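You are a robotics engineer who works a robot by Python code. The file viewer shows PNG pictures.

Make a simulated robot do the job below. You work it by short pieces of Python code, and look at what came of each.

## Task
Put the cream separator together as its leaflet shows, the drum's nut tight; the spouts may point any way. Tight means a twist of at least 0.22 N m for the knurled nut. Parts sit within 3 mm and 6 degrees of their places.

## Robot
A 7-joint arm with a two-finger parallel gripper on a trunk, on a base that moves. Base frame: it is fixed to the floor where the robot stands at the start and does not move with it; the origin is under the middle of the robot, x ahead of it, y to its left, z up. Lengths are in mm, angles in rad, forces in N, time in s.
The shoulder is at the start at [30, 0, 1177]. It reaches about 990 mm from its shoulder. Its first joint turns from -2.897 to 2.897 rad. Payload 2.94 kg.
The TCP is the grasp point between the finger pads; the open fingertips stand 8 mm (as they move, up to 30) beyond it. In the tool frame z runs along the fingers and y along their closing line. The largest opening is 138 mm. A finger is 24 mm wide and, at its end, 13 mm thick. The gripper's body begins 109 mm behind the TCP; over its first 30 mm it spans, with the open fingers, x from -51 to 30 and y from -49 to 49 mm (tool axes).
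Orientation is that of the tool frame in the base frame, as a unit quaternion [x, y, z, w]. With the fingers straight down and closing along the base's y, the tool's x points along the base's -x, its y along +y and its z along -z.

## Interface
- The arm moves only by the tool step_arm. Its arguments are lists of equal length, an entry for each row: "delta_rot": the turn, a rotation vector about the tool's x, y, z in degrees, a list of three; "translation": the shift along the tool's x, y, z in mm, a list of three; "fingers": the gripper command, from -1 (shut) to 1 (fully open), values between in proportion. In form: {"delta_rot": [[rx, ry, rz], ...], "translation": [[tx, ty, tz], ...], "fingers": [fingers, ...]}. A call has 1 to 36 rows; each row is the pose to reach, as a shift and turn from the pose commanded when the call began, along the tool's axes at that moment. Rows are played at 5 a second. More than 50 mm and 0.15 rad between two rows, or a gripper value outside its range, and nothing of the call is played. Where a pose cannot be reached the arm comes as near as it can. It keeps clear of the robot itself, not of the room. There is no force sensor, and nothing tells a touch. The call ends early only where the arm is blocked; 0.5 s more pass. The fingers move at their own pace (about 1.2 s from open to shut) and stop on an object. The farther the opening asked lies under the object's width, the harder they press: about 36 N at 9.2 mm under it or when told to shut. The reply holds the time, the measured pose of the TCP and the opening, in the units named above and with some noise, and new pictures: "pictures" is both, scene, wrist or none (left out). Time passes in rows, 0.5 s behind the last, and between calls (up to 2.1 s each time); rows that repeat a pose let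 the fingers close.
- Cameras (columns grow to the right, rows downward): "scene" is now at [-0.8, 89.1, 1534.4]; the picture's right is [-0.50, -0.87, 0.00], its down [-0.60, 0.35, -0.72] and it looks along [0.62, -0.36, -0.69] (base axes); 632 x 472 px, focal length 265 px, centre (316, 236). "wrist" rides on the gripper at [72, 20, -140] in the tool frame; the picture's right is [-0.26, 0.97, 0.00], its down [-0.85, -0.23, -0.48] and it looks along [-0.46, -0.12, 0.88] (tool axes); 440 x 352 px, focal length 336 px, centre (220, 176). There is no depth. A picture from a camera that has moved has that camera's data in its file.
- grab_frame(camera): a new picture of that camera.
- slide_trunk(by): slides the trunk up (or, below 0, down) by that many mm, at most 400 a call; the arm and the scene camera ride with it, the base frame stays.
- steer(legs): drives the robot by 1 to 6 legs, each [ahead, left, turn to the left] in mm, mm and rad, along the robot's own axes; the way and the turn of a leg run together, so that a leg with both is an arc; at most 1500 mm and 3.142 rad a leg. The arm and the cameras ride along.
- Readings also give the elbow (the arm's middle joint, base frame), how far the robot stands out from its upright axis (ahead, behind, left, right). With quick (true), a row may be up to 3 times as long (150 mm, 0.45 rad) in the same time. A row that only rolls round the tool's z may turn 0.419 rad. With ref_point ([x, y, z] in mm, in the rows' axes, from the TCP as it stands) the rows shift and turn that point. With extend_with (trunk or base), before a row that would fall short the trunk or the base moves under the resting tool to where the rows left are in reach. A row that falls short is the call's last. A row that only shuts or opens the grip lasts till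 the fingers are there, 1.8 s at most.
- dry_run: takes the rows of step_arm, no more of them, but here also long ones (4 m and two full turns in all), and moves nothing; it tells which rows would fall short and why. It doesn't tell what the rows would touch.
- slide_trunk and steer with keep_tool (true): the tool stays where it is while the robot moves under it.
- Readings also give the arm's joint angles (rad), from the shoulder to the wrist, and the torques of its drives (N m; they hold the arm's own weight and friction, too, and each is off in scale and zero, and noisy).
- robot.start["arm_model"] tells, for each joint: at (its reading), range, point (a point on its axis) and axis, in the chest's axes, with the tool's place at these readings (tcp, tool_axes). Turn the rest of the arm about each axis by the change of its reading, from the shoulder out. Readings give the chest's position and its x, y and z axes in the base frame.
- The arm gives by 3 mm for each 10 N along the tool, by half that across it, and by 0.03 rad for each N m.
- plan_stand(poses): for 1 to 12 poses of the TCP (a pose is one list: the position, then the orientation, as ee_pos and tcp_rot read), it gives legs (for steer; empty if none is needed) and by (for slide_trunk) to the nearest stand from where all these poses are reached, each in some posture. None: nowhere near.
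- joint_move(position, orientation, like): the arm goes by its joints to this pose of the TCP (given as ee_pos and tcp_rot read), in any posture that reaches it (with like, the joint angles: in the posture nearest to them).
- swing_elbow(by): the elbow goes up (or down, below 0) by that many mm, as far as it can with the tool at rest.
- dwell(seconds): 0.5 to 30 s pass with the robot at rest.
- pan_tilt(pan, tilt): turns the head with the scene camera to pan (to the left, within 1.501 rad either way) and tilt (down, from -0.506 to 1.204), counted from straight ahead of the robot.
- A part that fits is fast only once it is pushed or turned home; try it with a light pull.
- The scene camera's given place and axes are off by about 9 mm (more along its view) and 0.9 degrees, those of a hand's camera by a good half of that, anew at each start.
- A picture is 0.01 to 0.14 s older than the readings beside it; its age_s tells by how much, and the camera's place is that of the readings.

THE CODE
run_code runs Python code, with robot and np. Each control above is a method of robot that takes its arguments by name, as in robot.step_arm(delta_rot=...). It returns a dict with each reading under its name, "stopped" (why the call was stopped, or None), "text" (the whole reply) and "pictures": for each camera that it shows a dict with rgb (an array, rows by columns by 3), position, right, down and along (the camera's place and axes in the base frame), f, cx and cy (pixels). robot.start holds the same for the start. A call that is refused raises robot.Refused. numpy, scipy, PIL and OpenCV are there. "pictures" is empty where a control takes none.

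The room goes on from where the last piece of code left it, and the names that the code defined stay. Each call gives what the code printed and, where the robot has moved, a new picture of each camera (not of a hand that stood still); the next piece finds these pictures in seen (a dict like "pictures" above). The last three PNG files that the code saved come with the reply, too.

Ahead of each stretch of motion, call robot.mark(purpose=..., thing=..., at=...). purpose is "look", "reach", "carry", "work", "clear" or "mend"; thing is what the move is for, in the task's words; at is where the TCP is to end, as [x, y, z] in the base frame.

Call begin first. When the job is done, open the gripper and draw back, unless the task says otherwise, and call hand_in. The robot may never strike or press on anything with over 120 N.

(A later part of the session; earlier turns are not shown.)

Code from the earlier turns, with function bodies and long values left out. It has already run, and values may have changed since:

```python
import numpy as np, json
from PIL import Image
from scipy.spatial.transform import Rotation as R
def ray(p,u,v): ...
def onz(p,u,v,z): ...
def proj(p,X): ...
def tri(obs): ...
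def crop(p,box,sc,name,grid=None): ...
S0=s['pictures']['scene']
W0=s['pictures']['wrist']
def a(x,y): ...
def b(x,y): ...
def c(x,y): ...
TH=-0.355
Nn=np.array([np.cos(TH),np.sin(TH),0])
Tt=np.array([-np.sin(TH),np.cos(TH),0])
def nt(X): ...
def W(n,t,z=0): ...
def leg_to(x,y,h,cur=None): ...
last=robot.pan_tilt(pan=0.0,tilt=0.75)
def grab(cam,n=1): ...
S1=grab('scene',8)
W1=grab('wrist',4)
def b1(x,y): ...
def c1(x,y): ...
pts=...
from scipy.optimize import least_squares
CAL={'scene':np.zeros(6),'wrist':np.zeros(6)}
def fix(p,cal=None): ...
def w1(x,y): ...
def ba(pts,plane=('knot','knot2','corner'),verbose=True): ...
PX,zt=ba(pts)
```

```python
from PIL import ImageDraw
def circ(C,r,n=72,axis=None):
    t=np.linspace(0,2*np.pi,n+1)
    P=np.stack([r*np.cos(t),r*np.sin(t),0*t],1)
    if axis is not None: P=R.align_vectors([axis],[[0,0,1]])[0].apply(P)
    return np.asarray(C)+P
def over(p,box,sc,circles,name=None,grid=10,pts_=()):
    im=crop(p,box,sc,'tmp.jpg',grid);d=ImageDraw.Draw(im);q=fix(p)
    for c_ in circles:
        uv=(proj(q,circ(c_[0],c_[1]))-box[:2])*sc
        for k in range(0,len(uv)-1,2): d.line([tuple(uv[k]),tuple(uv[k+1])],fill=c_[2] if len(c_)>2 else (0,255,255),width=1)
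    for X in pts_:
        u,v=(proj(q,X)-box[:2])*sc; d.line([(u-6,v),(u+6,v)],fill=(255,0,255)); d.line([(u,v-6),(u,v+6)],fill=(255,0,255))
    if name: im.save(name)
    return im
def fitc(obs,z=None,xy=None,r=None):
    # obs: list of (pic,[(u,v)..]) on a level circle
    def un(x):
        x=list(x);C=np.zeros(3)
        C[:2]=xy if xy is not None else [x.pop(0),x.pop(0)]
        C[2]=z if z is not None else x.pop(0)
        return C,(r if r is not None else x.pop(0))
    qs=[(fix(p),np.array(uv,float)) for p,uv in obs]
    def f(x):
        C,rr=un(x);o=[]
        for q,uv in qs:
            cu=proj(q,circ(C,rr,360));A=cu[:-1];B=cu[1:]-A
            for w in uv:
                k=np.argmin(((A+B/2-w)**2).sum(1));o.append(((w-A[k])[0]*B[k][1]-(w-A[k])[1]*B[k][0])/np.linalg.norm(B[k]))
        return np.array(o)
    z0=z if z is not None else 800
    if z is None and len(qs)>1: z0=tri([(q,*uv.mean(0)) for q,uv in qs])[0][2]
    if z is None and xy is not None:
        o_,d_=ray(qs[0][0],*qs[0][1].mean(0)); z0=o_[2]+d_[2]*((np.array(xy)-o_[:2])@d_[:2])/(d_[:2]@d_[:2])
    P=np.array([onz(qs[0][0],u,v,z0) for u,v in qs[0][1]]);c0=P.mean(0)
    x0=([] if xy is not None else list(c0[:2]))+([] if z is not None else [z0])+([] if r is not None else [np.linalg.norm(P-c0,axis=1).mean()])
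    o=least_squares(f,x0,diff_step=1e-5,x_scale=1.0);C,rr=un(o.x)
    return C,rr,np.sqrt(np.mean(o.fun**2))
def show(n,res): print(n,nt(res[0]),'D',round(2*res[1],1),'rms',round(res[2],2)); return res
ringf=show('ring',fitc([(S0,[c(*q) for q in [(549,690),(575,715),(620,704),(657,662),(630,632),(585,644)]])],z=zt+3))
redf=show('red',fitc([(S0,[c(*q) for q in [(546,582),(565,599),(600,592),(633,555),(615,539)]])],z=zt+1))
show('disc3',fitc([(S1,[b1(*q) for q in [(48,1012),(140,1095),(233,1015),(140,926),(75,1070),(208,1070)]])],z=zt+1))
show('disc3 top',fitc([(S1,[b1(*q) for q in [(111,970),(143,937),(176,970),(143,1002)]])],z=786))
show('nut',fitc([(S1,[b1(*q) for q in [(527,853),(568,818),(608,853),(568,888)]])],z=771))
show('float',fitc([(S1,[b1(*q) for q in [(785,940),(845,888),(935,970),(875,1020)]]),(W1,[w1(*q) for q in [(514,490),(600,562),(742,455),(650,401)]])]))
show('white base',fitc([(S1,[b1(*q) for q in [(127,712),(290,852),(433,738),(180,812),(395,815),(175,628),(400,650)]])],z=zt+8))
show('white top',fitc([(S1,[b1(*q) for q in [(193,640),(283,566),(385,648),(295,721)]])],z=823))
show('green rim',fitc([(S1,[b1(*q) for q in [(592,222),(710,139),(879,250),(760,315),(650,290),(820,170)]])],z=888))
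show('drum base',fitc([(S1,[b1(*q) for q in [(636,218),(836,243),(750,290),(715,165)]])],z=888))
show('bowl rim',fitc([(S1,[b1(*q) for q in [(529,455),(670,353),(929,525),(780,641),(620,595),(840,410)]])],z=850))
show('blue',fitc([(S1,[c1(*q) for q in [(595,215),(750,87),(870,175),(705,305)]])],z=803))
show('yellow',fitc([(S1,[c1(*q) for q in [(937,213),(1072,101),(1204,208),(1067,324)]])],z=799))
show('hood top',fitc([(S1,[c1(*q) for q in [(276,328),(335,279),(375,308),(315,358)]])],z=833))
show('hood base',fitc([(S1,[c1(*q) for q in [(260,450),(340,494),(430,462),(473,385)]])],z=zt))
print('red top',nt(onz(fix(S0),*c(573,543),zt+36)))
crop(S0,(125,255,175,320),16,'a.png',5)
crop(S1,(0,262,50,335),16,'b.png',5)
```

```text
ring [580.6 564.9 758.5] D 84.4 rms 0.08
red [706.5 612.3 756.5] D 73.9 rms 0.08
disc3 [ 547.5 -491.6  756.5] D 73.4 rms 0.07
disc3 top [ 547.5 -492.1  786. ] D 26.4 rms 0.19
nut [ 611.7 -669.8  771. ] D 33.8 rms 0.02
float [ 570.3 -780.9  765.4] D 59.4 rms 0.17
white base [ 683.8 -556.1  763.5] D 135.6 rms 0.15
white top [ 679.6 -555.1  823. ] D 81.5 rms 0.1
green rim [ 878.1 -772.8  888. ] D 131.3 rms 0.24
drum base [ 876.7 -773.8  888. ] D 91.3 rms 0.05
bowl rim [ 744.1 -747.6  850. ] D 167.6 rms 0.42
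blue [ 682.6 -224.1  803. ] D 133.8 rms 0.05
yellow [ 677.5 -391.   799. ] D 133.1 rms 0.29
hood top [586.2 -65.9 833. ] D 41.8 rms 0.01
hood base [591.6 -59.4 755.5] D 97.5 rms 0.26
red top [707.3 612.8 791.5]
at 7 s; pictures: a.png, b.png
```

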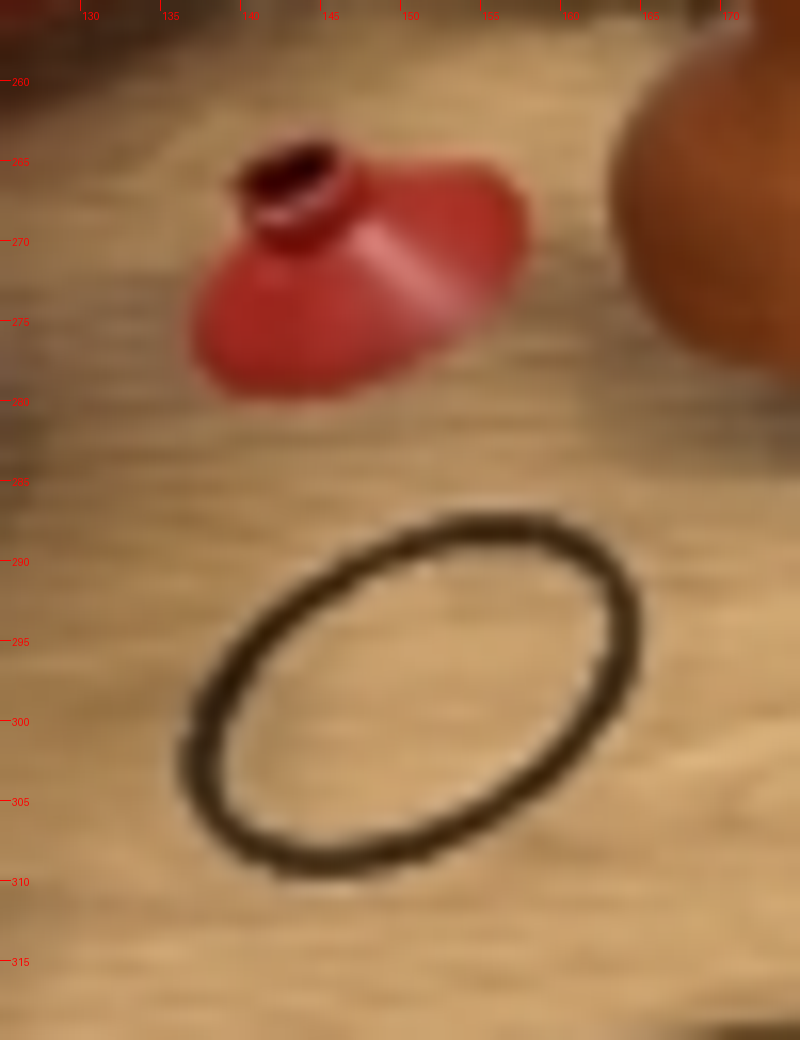

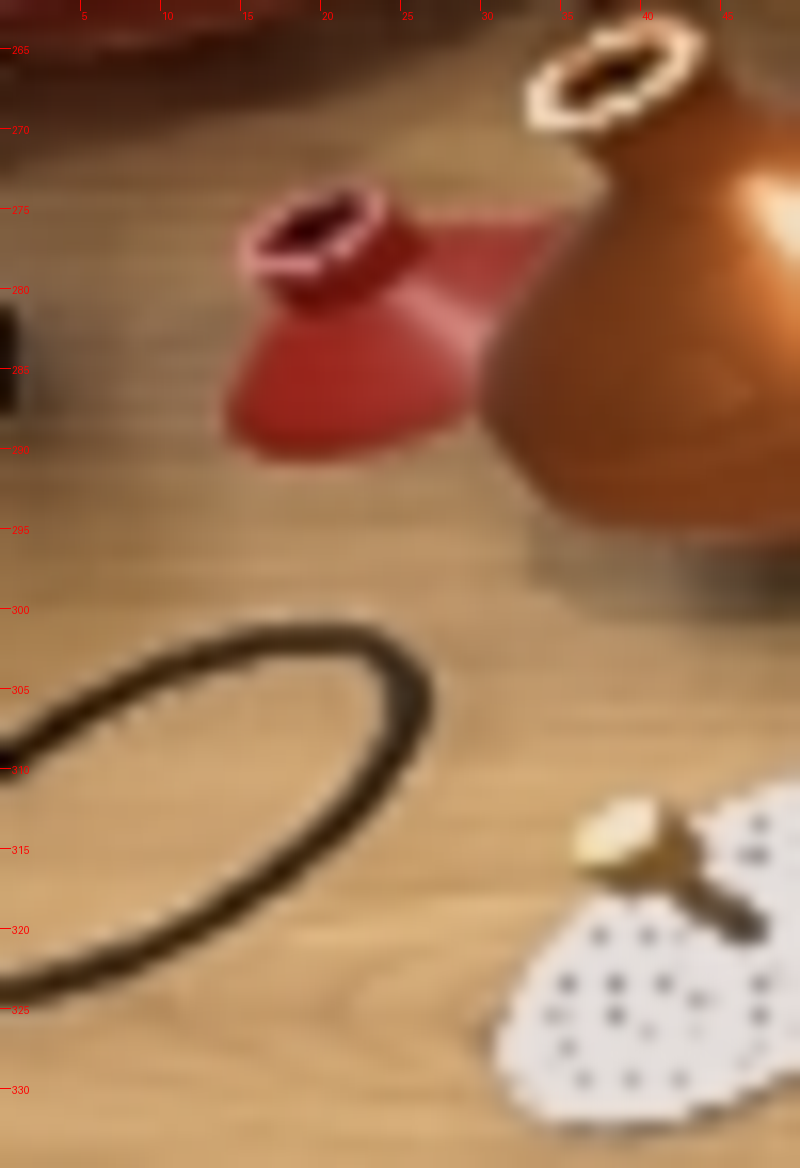

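```python
from scipy.spatial.transform import Slerp
R0=R.from_quat([0,1,0,0])
def ori(yaw=0.0,tilt=0.0):
    # yaw (deg) about the vertical from facing the table; tilt (deg): fingers lean forward (about the closing axis)
    return R.from_euler('z',TH+np.radians(yaw))*R.from_euler('y',-np.radians(tilt))*R0
def pose(r=None):
    r=r or last; return np.array(r['ee_pos'],float),R.from_quat(r['tcp_rot'])
def fcmd(w): return float(np.clip(w/69.0-1,-1,1))
GW=[138.0]   # commanded opening
def path(wps,start=None,v=42,acc=14,blend=60,wrot=0.13):
    p0,r0=start or pose()
    P=[p0]+[np.array(w[0],float) for w in wps];Rs=[r0];G=[GW[0]]
    for w in wps:
        Rs.append(w[1] if len(w)>1 and w[1] is not None else Rs[-1]);G.append(w[2] if len(w)>2 and w[2] is not None else G[-1])
    n=len(P)-1;L=[np.linalg.norm(P[i+1]-P[i]) for i in range(n)]
    U=np.linspace(0,n,200*n+1);Q=[]
    for u in U:
        i=min(int(u),n-1);q=P[i]+(P[i+1]-P[i])*(u-i);k=int(round(u))
        if 0<k<n and L[k-1]>1e-6 and L[k]>1e-6:
            bl=min(blend,L[k-1]/2,L[k]/2);ua,ub=k-bl/L[k-1],k+bl/L[k]
            if ua<u<ub:
                t=0.5*(u-ua)/(k-ua) if u<k else 0.5+0.5*(u-k)/(ub-k)
                A=P[k]+(P[k-1]-P[k])*bl/L[k-1];B=P[k]+(P[k+1]-P[k])*bl/L[k]
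                q=(1-t)**2*A+2*t*(1-t)*P[k]+t*t*B
        Q.append(q)
    Q=np.array(Q);sl=Slerp(np.arange(n+1),R.concatenate(Rs));RR=sl(U);GG=np.interp(U,np.arange(n+1),G)
    ds=np.maximum.reduce([np.linalg.norm(np.diff(Q,axis=0),axis=1),(RR[:-1].inv()*RR[1:]).magnitude()*v/wrot,np.abs(np.diff(GG))*v/22,np.full(len(U)-1,1e-6)])
    Sx=np.r_[0,np.cumsum(ds)];T=Sx[-1]
    m=1
    while True:
        st=np.array([min(v,acc*(i+1),acc*(m-i)) for i in range(m)],float)
        if st.sum()>=T: break
        m+=1
    ss=np.cumsum(st)*T/st.sum();uu=np.clip(np.interp(ss,Sx,U),0,n);uu[-1]=n
    return [(np.array([np.interp(u,U,Q[:,j]) for j in range(3)]),sl(u),float(np.interp(u,U,GG))) for u in uu]
def rows(seq,start=None):
    p0,r0=start or pose()
    return dict(delta_rot=[[float(x) for x in np.degrees((r0.inv()*r).as_rotvec())] for p,r,g in seq],translation=[[float(x) for x in r0.inv().apply(p-p0)] for p,r,g in seq],fingers=[fcmd(g) for p,r,g in seq])
def brief(r=None):
    r=r or last;p,q=pose(r);z=q.apply([0,0,1]);y=q.apply([0,1,0])
    print('t',r['time_s'],'tcp',nt(p),'yaw %.2f lean n %.2f t %.2f'%(np.degrees(np.arctan2(-y@Nn,y@Tt)),np.degrees(z@Nn),np.degrees(z@Tt)),'grip',r['grip_width'],'stopped',r['stopped'])
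    print('   q',r['joint angles'],'tau',r['joint torques'],'chest',nt(r['chest position']),'hd',r['robot x, y, heading'][2])
def play(seq,start=None,pictures=None,**kw):
    global last
    st=start or pose()
    while seq:
        ch,seq=seq[:36],seq[36:]
        last=robot.step_arm(**rows(ch,st),**({'pictures':pictures} if pictures and not seq else {}),**kw);GW[0]=ch[-1][2];st=ch[-1][:2]
        if last['stopped']: print(last['text']);break
    brief();return last
def go(wps,start=None,**kw): return play(path(wps,start,**kw),start)
def dry(wps,start=None,**kw):
    sq=path(wps,start,**kw);print(len(sq),'rows');print(robot.dry_run(**rows(sq[:36],start))['text'])
def mark(p,t,at): robot.mark(purpose=p,thing=t,at=[float(x) for x in at])
_grab=grab
def grab(cam,n=3):
    p=_grab(cam,n);p['cam']=cam;p['pose']=pose();p['grip']=last['grip_width'];return p
wA=[(W(480,-980,1100),ori(0)),(W(740,-750,1075),ori(0))]
dry(wA,blend=200)
```

```text
20 rows
every row is in reach
at 7 s; pictures: scene, wrist
```

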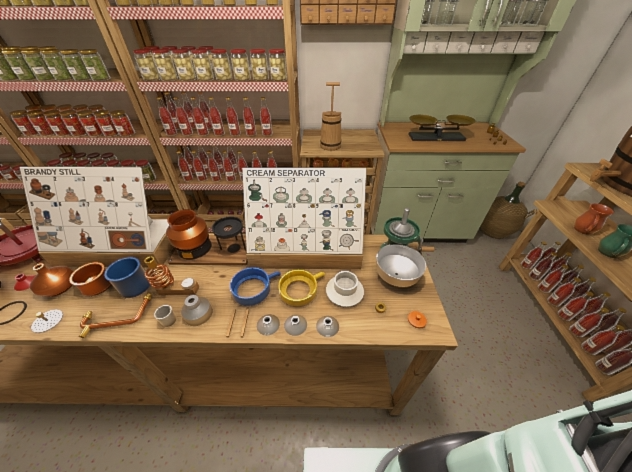

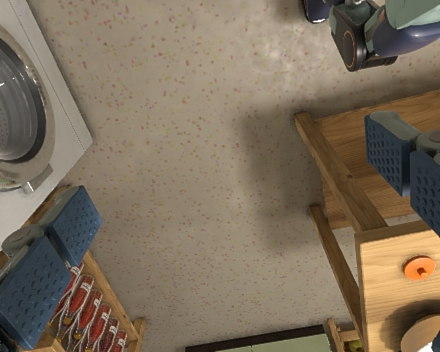

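```python
mark('reach','rubber ring',W(740,-720,1075))
go([(W(480,-960,1100),ori(0)),(W(740,-720,1075),ori(0))],blend=200)
W2=grab('wrist',6)
Image.fromarray(W2['rgb']).resize((1320,1056),Image.BICUBIC).save('a.png')
```

```text
t 11.7 tcp [ 741.2 -719.2 1075.4] yaw 0.30 lean n -0.09 t -0.13 grip 138.2 stopped None
   q [0.26, 0.791, 0.134, 1.052, -0.099, 1.306, -0.138] tau [0.66, -18.04, 0.28, -7.49, 0.4, 0.09, -0.07] chest [  97.9 -603.  1177.7] hd -0.347
at 12 s; pictures: scene, wrist, a.png
```

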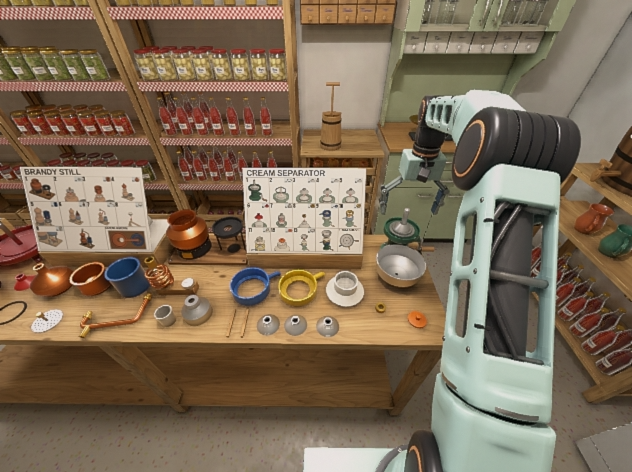

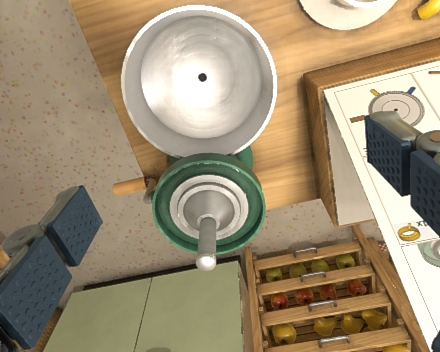

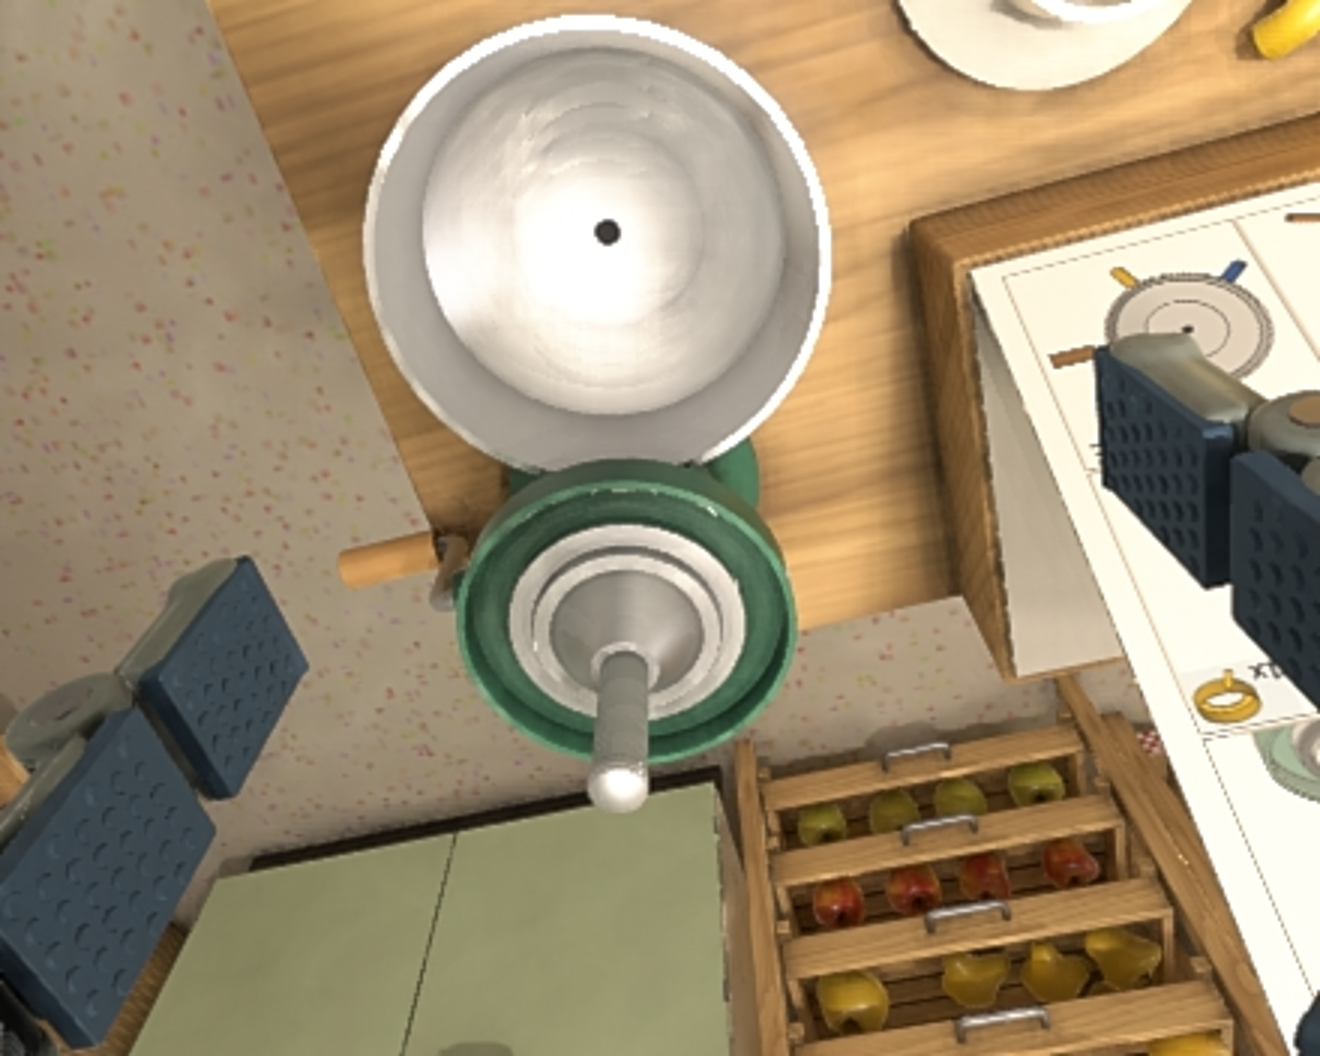

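```python
S2=grab('scene',6)
crop(W2,(145,145,275,280),9,'a.png',10)
crop(S2,(365,140,460,300),8,'b.png',10)
```

```text
at 12 s; pictures: a.png, b.png
```

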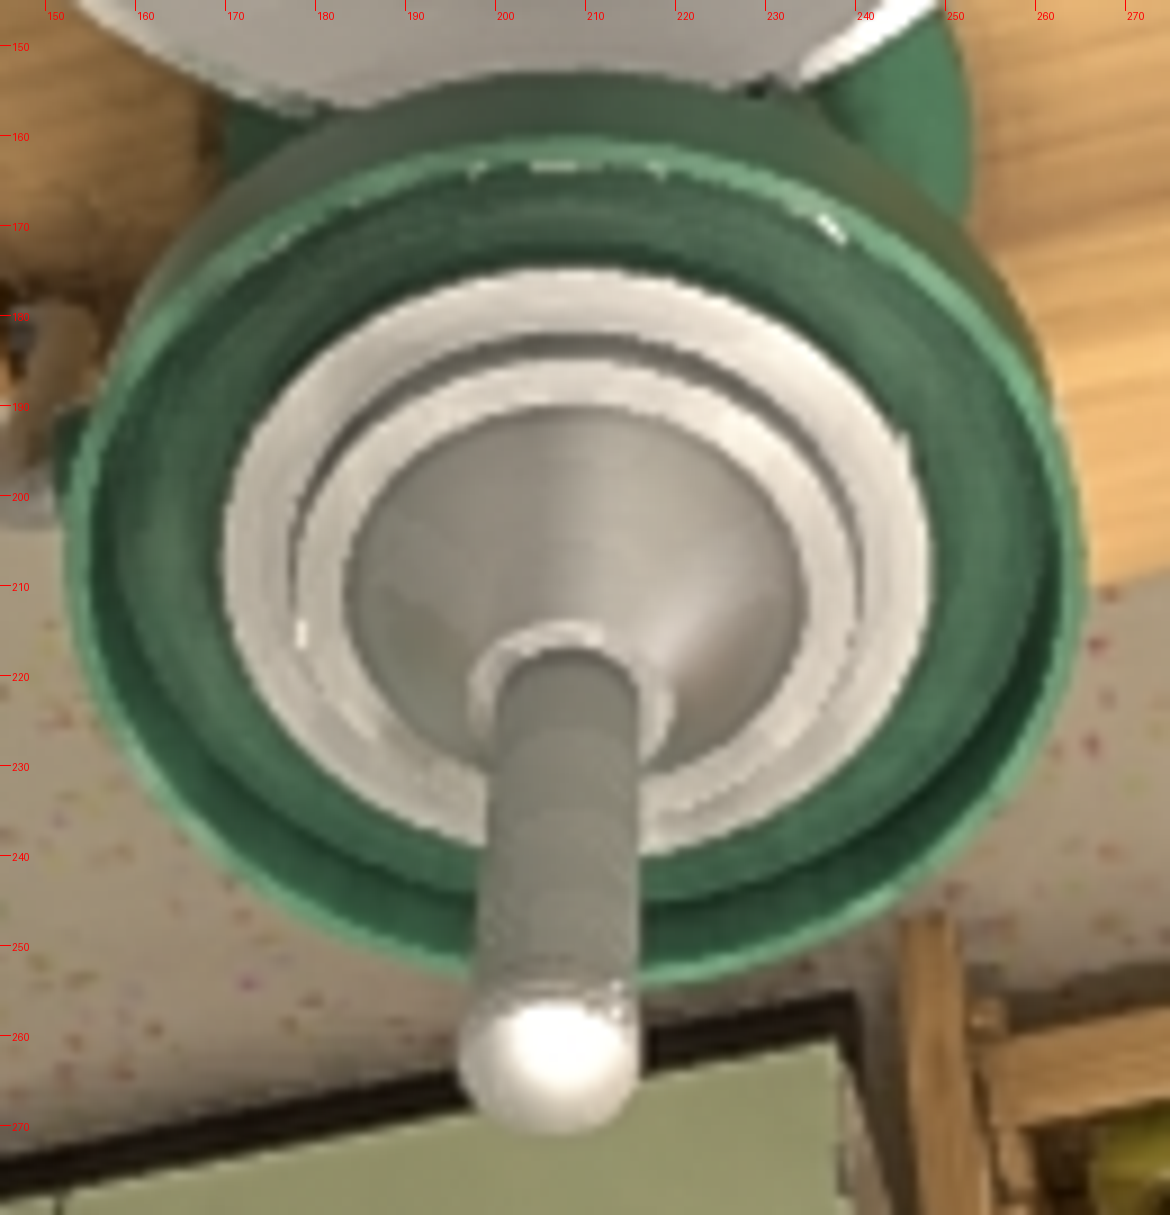

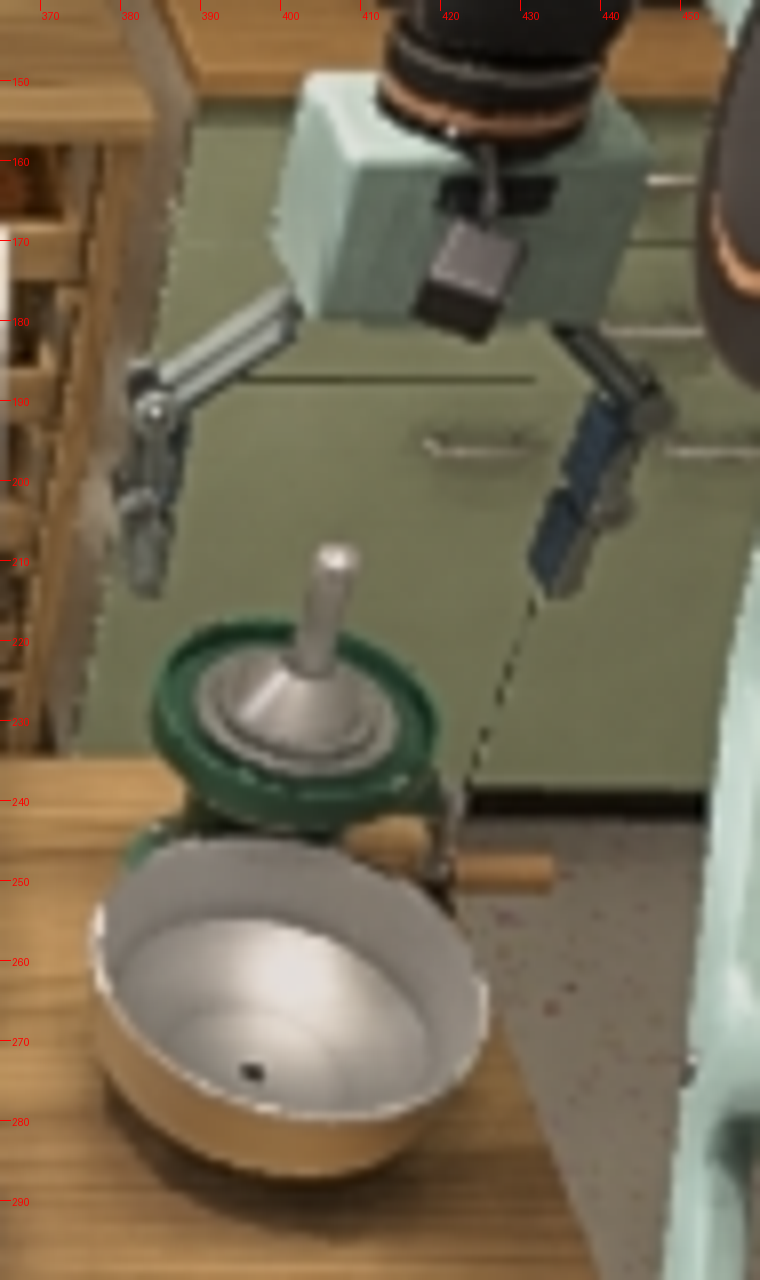

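```python
def w2(x,y): return (145+x/9,145+y/9)
def s2(x,y): return (365+x/8,140+y/8)
pts['bowlhole']=[(S1,*b1(693,592)),(S2,*s2(252,1072)),(W2,*b(607.5,232))]
pts['leaf br'].append((W2,*b(971,270)))
pts['spindle']=[(S0,*a(1123,338)),(S1,*b1(775,84)),(S2,*s2(336,563)),(W2,*w2(550,1050))]
pts['stand br']=[(S1,*b1(408,550))]; del pts['stand br']
pts['crank']=[(S1,*b1(992,393)),(S2,*s2(552,872)),(W2,*b(342,568))]
PX,zt=ba(pts,verbose=False)
for k in ['bowlhole','leaf br','spindle','crank']: print(k,nt(PX[k]),[list(np.round(proj(fix(p),PX[k])-[u,v],1)) for p,u,v in pts[k]])
g=show('green outer',fitc([(S1,[b1(*q) for q in [(592,222),(710,139),(879,250),(760,315),(650,290),(820,170)]]),(W2,[w2(*q) for q in [(63,545),(570,137),(1087,590),(700,980),(440,975),(200,850),(950,850),(250,220),(900,222)]])]))
d=show('drum',fitc([(S1,[b1(*q) for q in [(636,218),(836,243),(750,293),(715,165)]]),(W2,[w2(*q) for q in [(222,555),(575,267),(932,570),(680,852),(460,845),(330,350),(820,348)]])]))
xy=d[0][:2]
show('green inner',fitc([(W2,[w2(*q) for q in [(92,545),(570,165),(1060,580),(700,957),(440,950)]])],xy=xy))
show('green floor',fitc([(W2,[w2(*q) for q in [(118,545),(1037,560),(700,895),(440,888),(250,785),(900,790)]])],xy=xy))
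show('step top',fitc([(W2,[w2(*q) for q in [(298,590),(575,358),(857,595),(400,410),(760,415)]])],xy=xy))
show('step bot',fitc([(W2,[w2(*q) for q in [(290,570),(575,333),(865,575),(400,386),(760,393)]])],xy=xy))
show('cone bot',fitc([(W2,[w2(*q) for q in [(343,590),(575,404),(808,595),(690,760),(460,758)]])],xy=xy))
show('cone top',fitc([(W2,[w2(*q) for q in [(467,700),(570,620),(673,705)]])],xy=xy))
show('spindle bot',fitc([(W2,[w2(*q) for q in [(497,700),(568,646),(640,705)]])],xy=xy))
show('bowl rim',fitc([(S1,[b1(*q) for q in [(529,455),(670,353),(929,525),(780,641),(620,595),(840,410)]]),(W2,[b(*q) for q in [(363,240),(595,14),(831,255),(440,75),(760,75),(760,425),(440,418)]])]))
show('bowl inner',fitc([(S2,[s2(*q) for q in [(225,918),(130,955),(350,945),(425,1020)]]),(W2,[b(*q) for q in [(423,232),(603,47),(785,235),(605,414)]])]))
```

```text
cal [  0.77  -0.5   -0.17  -3.36  -6.45   2.26  -0.38  -0.07   0.1   -4.48  -2.33   0.09 757.97] 
sd [0.28 0.18 0.1  3.96 5.38 3.6  0.21 0.2  0.13 3.19 3.05 3.78 4.58] cost 11.955041501207864
bowlhole [ 751.7 -750.5  776. ] [[-0.0, -0.0], [0.1, 0.0], [0.0, 0.0]]
leaf br [ 784.9 -618.3  847.1] [[0.1, -0.2], [-0.5, 0.1], [-0.1, -0.0]]
spindle [ 880.1 -774.8  973. ] [[-0.4, -0.4], [0.1, -0.2], [0.0, 0.0], [-0.0, -0.1]]
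crank [ 872.7 -922.5  787.6] [[0.0, -0.1], [0.0, 0.1], [0.0, -0.0]]
green outer [ 877.6 -773.8  892.3] D 133.0 rms 0.49
drum [ 875.6 -772.9  892.5] D 92.0 rms 0.17
green inner [ 875.6 -772.9  896. ] D 123.7 rms 0.08
green floor [ 875.6 -772.9  884.7] D 120.5 rms 0.43
step top [ 875.6 -772.9  896.4] D 71.4 rms 0.12
step bot [ 875.6 -772.9  893. ] D 74.0 rms 0.15
cone bot [ 875.6 -772.9  896.8] D 59.1 rms 0.19
cone top [ 875.6 -772.9  918.8] D 25.0 rms 0.16
spindle bot [ 875.6 -772.9  918.7] D 17.4 rms 0.3
bowl rim [ 751.7 -749.8  847.2] D 170.9 rms 0.71
bowl inner [ 750.8 -750.3  806.3] D 144.9 rms 0.25
at 12 s; pictures: none, as the robot has not moved
```

```python
crop(W1,(0,175,115,352),7,'a.png',10)
crop(W1,(355,100,440,250),8,'b.png',10)
def toolcam(p):
    q=fix(p);P,Rr=p['pose'];Ri=Rr.inv();o=dict(q)
    o['position']=Ri.apply(q['position']-P)
    for k in('right','down','along'):o[k]=Ri.apply(q[k])
    return o
tc=toolcam(W2);print({k:tc[k] for k in('position','right','down','along')})
for X in [(12,-69.1,8),(-12,-69.1,8),(12,69.1,8),(-12,69.1,8)]: print(X,proj(tc,X))
```

```text
{'position': array([  76.52668981,   15.90572848, -140.13145952]), 'right': array([-0.26207282,  0.96504756, -0.001024  ]), 'down': array([-0.84580263, -0.23020079, -0.48127487]), 'along': array([-0.46468886, -0.12526297,  0.87656914])}
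(12, -69.1, 8) [ 91.50145447 181.61684096]
(-12, -69.1, 8) [111.01291716 218.77855924]
(12, 69.1, 8) [369.19693203 112.54635515]
(-12, 69.1, 8) [371.91669503 158.31090111]
at 12 s; pictures: a.png, b.png
```

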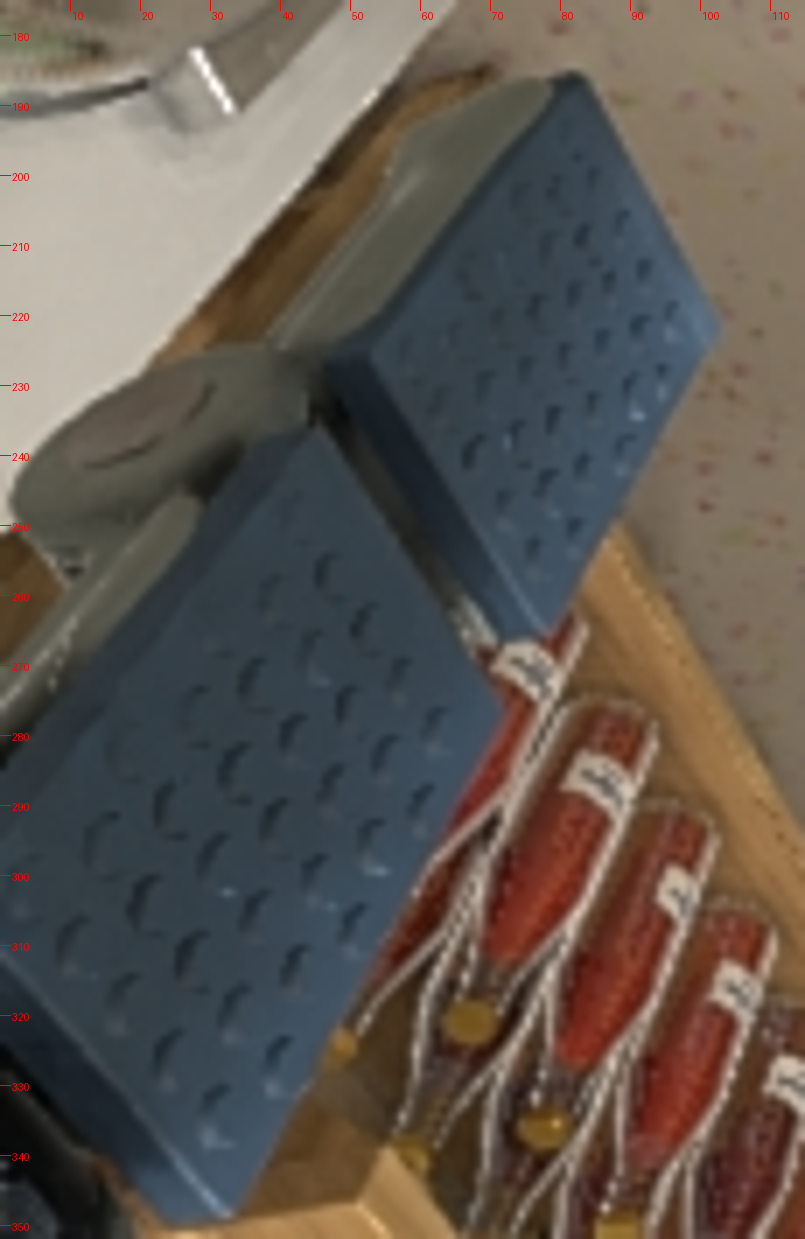

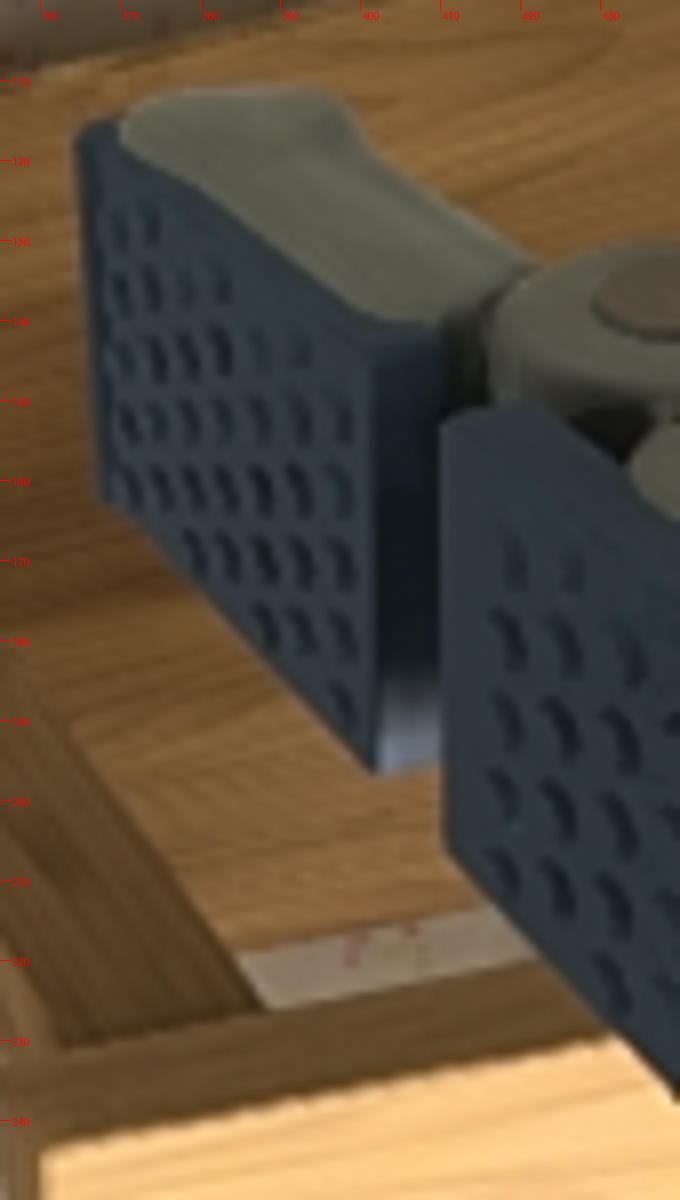

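```python
NOM=dict(W2);_P,_R=W2['pose'];NOM['position']=_R.inv().apply(W2['position']-_P)
for k in('right','down','along'):NOM[k]=_R.inv().apply(W2[k])
print({k:NOM[k] for k in('position','right','down','along')})
pad=[(1,-1,0,83.3,185.3),(-1,-1,0,103.3,221.9),(1,-1,1,52.4,225.3),(-1,-1,1,77.9,266.4),(1,-1,2,45.3,235.7),(-1,-1,2,71.9,275.7),
(1,1,0,364.4,116.9),(-1,1,0,367.3,162.5),(1,1,1,401.5,145.2),(-1,1,1,401.9,197),(1,1,2,410.1,153.1),(-1,1,2,410.4,205.6)]
def padres(cal,y):
    q=fix(NOM,cal)
    X=np.array([[sx*y[0],sy*y[1],y[2+k]] for sx,sy,k,u,v in pad])
    return np.r_[((proj(q,X)-np.array(pad)[:,3:])/0.6).ravel(),(y[0]-12)/1,(y[1]-69.1)/0.5,(y[2]-8)/0.5]
o=least_squares(lambda x:np.r_[padres({'wrist':x[:6]},x[6:]),x[:6]/[.35,.35,.35,3,3,4.5]],np.r_[np.zeros(6),12,69,8,-20,-25])
print(np.round(o.x,2),np.round(o.fun,1));print(np.round(np.sqrt(np.diag(np.linalg.inv(o.jac.T@o.jac))),2))
```

```text
{'position': array([  73.42339173,   19.70812451, -141.32719262]), 'right': array([-0.26000604,  0.96562121, -0.00135871]), 'down': array([-0.84925286, -0.22928574, -0.47544748]), 'along': array([-0.45940882, -0.12248936,  0.87974252])}
[  0.82  -0.03  -0.28  -1.42  -0.43   2.94  11.35  69.21   7.96 -25.99 -32.36] [-0.3 -0.1 -2.4 -0.9  1.1  0.4 -0.3 -0.2  1.  -0.9  0.3  1.9  1.1 -0.3  1.2 -2.7 -0.8  0.5 -0.1  1.  -0.5 -0.8 -0.6  1.4 -0.7  0.2 -0.1  2.3 -0.1 -0.8 -0.5
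 -0.1  0.7]
[0.22 0.23 0.07 0.69 0.66 1.25 0.12 0.48 0.5  0.63 0.65]
at 12 s; pictures: none, as the robot has not moved
```

```python
def ba(pts,plane=('knot','knot2','corner'),verbose=True,extra=None,ex0=()):
    keys=list(pts);X0=np.array([tri([(fix(p),u,v) for p,u,v in pts[k]])[0] for k in keys]);ne=len(ex0)
    def f(x):
        cal={'scene':x[:6],'wrist':x[6:12]};X=x[18+ne:].reshape(-1,3);r=[];cache={}
        for k,Xk in zip(keys,X):
            for p,u,v in pts[k]:
                if id(p) not in cache: cache[id(p)]=fix(p,cal)
                r+=list((proj(cache[id(p)],Xk)-[u,v])/0.4)
            if k in plane: r.append((Xk[2]-x[12])/0.5)
        r+=list(x[:6]/[.6,.6,.6,5,5,8])+list(x[6:12]/[.35,.35,.35,3,3,4.5])
        pr=padres(cal,x[13:18]);pr[:-3]*=0.4;r+=list(pr)
        return np.array(r)
    o=least_squares(f,np.r_[CAL['scene'],CAL['wrist'],756,12,69,8,-26,-32,ex0,X0.ravel()],loss='soft_l1')
    sd=np.sqrt(np.diag(np.linalg.inv(o.jac.T@o.jac)))
    CAL['scene']=o.x[:6];CAL['wrist']=o.x[6:12]
    print('cal',np.round(o.x[:18],2),'\nsd',np.round(sd[:18],2),'cost',o.cost)
    X=o.x[18+ne:].reshape(-1,3)
    for k,Xk in zip(keys,X):
        if verbose is True or (verbose and k in verbose): print(k,nt(Xk),[list(np.round(proj(fix(p),Xk)-[u,v],1)) for p,u,v in pts[k]])
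    return dict(zip(keys,X)),o.x[12]
PX,zt=ba(pts,verbose=['spindle','d1','d2','d3','nut','knob'])
ringf=show('ring',fitc([(S0,[c(*q) for q in [(549,690),(575,715),(620,704),(657,662),(630,632),(585,644)]]),(S1,[(x/16,262+y/16) for x,y in [(0,766),(160,668),(320,638),(413,700),(300,860),(160,950),(0,992)]])]))
wB=[(W(640,-400,1020),ori(0),120),(W(530,-170,960),ori(0),106)]
dry(wB,blend=150)
```

```text
cal [  0.58  -0.48  -0.21  -7.02  -6.74   5.28  -0.38  -0.12   0.02  -0.95  -3.54   3.6  754.47  11.42  69.22   7.96 -25.56 -31.86] 
sd [0.26 0.19 0.09 3.48 3.97 2.17 0.19 0.18 0.11 0.57 0.7  1.48 2.61 0.26 0.5  0.5  1.09 1.1 ] cost 17.671536066967803
d1 [ 551.4 -298.4  784.6] [[-0.1, 0.4], [0.1, 0.2], [-0.0, 0.3]]
d2 [ 553.5 -386.7  782.5] [[0.0, 0.2], [0.1, -0.0], [0.0, 0.1]]
spindle [ 883.2 -772.3  967.4] [[-0.5, -0.4], [0.1, -0.2], [-0.0, -0.0], [-0.1, -0.1]]
d3 [ 549.4 -488.8  784.1] [[0.1, 0.0], [0.0, 0.0]]
nut [ 614.1 -666.7  769.5] [[-0.2, -0.1], [-0.1, -0.1]]
knob [ 572.  -777.7  780.2] [[-0.0, 0.1], [-0.0, 0.1]]
ring [580.6 567.1 759.7] D 84.3 rms 0.14
17 rows
every row is in reach
at 12 s; pictures: scene, wrist
```

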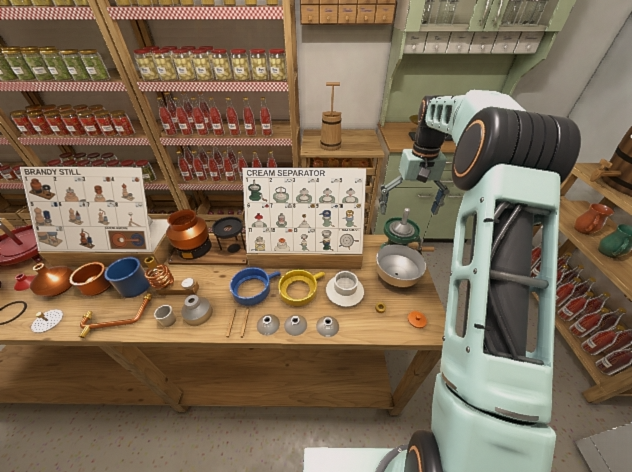

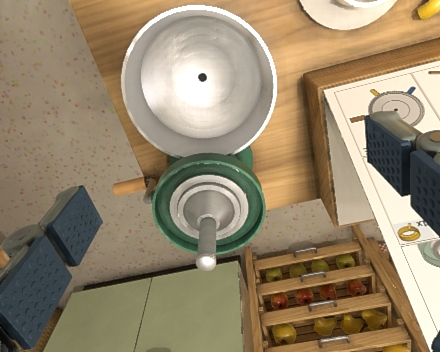

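```python
mark('reach','rubber ring',W(530,-170,960))
go(wB,blend=150)
W3=grab('wrist',4)
Image.fromarray(W3['rgb']).resize((1320,1056),Image.BICUBIC).save('a.png')
```

```text
t 15.5 tcp [ 531.5 -170.3  960.8] yaw -0.53 lean n 0.25 t -0.07 grip 106.8 stopped None
   q [-0.693, 0.82, 0.199, 1.356, -0.178, 0.983, 0.944] tau [0.41, -17.64, 0.79, -6.44, 0.39, 0.0, -0.06] chest [  96.9 -603.5 1178.4] hd -0.347
at 15 s; pictures: scene, wrist, a.png
```

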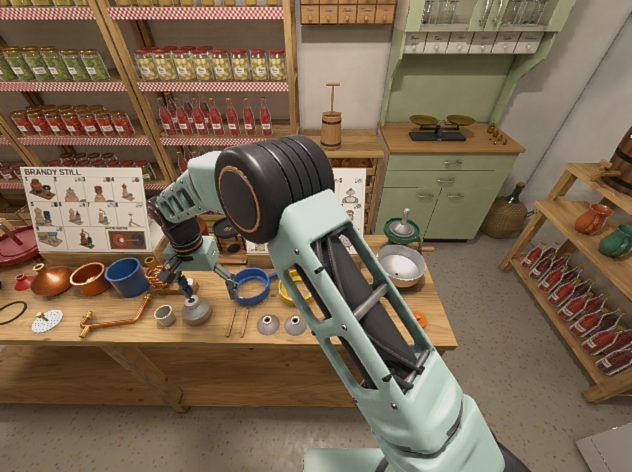

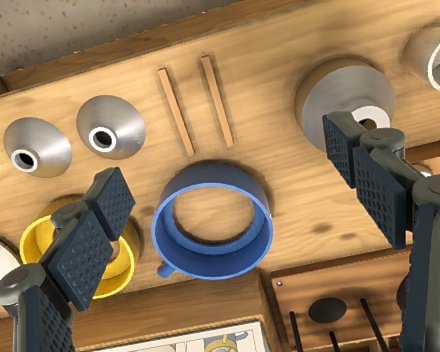

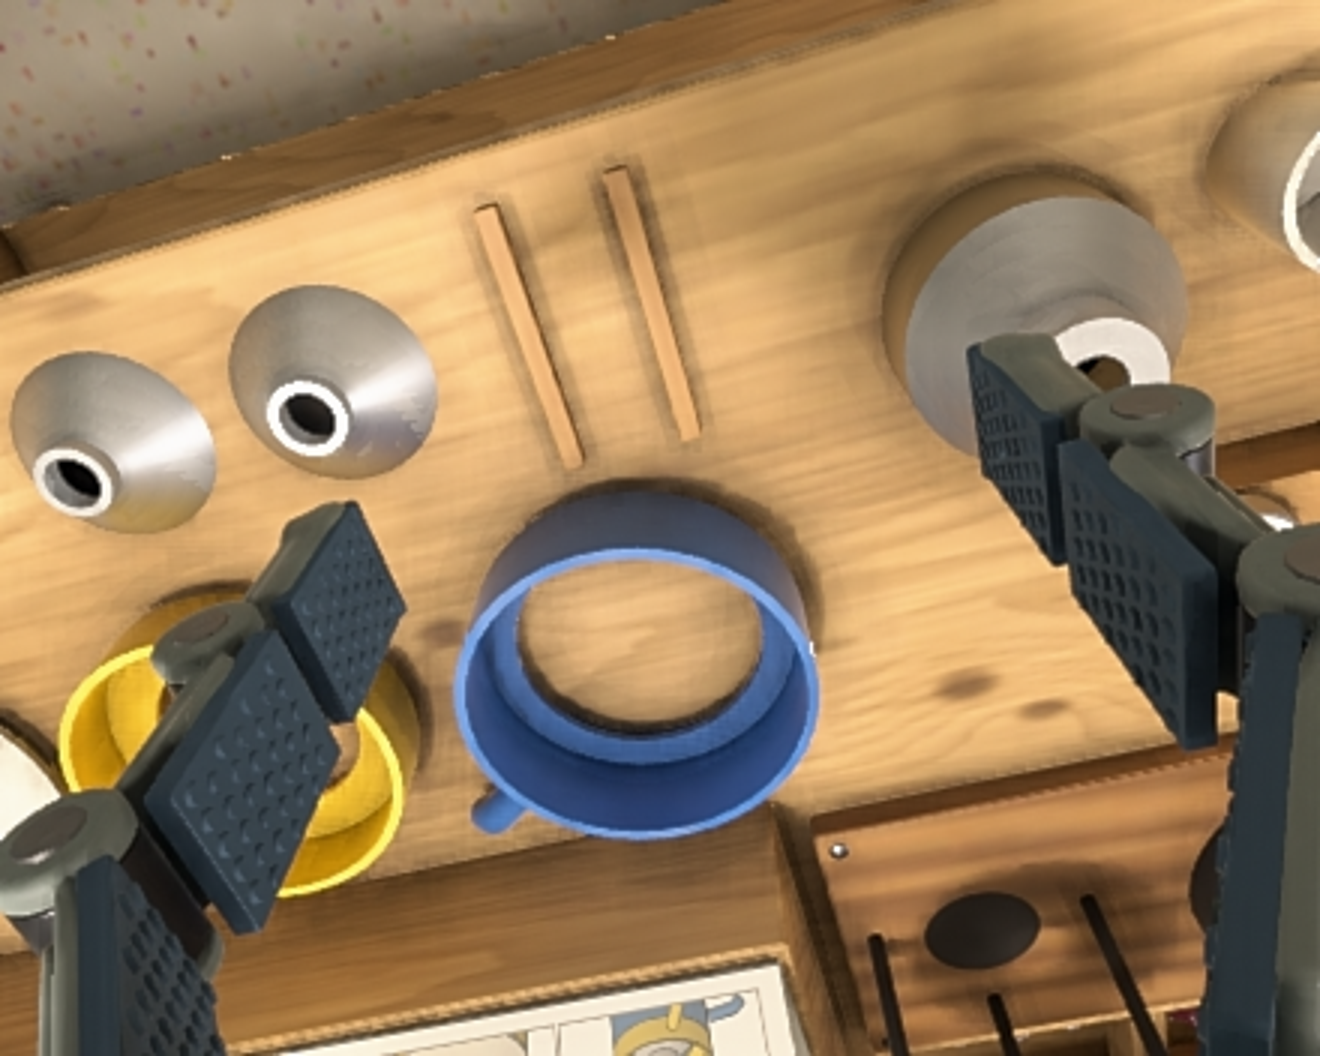

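```python
pts['d1'].append((W3,*b(308,418)));pts['d2'].append((W3,*b(75,483)));pts['st1'].append((W3,*b(616,171)));pts['st2'].append((W3,*b(486,208)))
pts['knot2'].append((W3,*b(965,686)))
pts['screw']=[(S1,*c1(692,39)),(W3,*b(838,851)),(S0,*a(165,761))]
PX,zt=ba(pts,verbose=['spindle','d1','d2','d3','nut','knob','screw','knot2','st1','st2'])
def shift(dn,dt,dh=0.0,**kw):
    global last
    x,y,h=last['robot x, y, heading'];d=W(dn,dt)
    last=robot.steer(legs=[leg_to(x+d[0],y+d[1],h+dh)],**kw);brief();return last
mark('reach','rubber ring',W(578,567,960))
shift(47,737)
W4=grab('wrist',4);S4=grab('scene',4)
Image.fromarray(W4['rgb']).resize((1320,1056),Image.BICUBIC).save('a.png')
```

```text
cal [  0.59  -0.38  -0.23  -8.97  -6.76   5.09  -0.42  -0.12  -0.02  -0.96  -3.67   3.57 755.36  11.44  69.25   7.96 -25.51 -31.81] 
sd [0.21 0.17 0.08 3.12 3.64 1.92 0.11 0.11 0.09 0.4  0.58 1.5  2.41 0.26 0.51 0.5  1.1  1.11] cost 21.12664029723599
d1 [ 551.1 -298.4  785.6] [[-0.1, 0.3], [0.2, 0.1], [-0.1, 0.4], [0.0, -0.1]]
d2 [ 551.8 -386.7  785.1] [[0.3, 0.1], [0.1, 0.1], [0.0, 0.2], [0.1, -0.0]]
st1 [ 507.3 -179.3  760.6] [[-0.1, -0.1], [-0.2, -0.2], [0.0, -0.2], [-0.1, 0.0]]
st2 [ 507.1 -223.4  760.4] [[-0.1, 0.2], [-0.5, -0.2], [0.2, -0.4], [-0.2, 0.2]]
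spindle [ 882.3 -771.9  968.6] [[-0.6, -0.3], [0.1, -0.2], [0.0, -0.1], [-0.1, -0.1]]
knot2 [746.9 -97.7 755.5] [[-0.1, 0.2], [0.4, -0.1], [-0.7, 0.0], [0.3, -0.2]]
d3 [ 548.8 -488.5  785.3] [[0.1, 0.0], [0.0, 0.0]]
nut [ 613.2 -666.   771. ] [[-0.2, -0.1], [-0.1, -0.1]]
knob [ 571.9 -777.6  780.5] [[-0.0, 0.1], [-0.0, 0.1]]
screw [ 811.2 -167.   771.2] [[0.1, 0.2], [0.1, -0.0], [0.1, -0.3]]
t 22.2 tcp [587.2 574.3 961.6] yaw -0.75 lean n 0.00 t 0.00 grip 106.8 stopped None
   q [-0.691, 0.819, 0.201, 1.358, -0.178, 0.981, 0.942] tau [0.08, -16.85, 0.87, -7.07, 0.27, 0.22, 0.0] chest [ 148.6  143.7 1177.1] hd -0.354
at 22 s; pictures: scene, wrist, a.png
```

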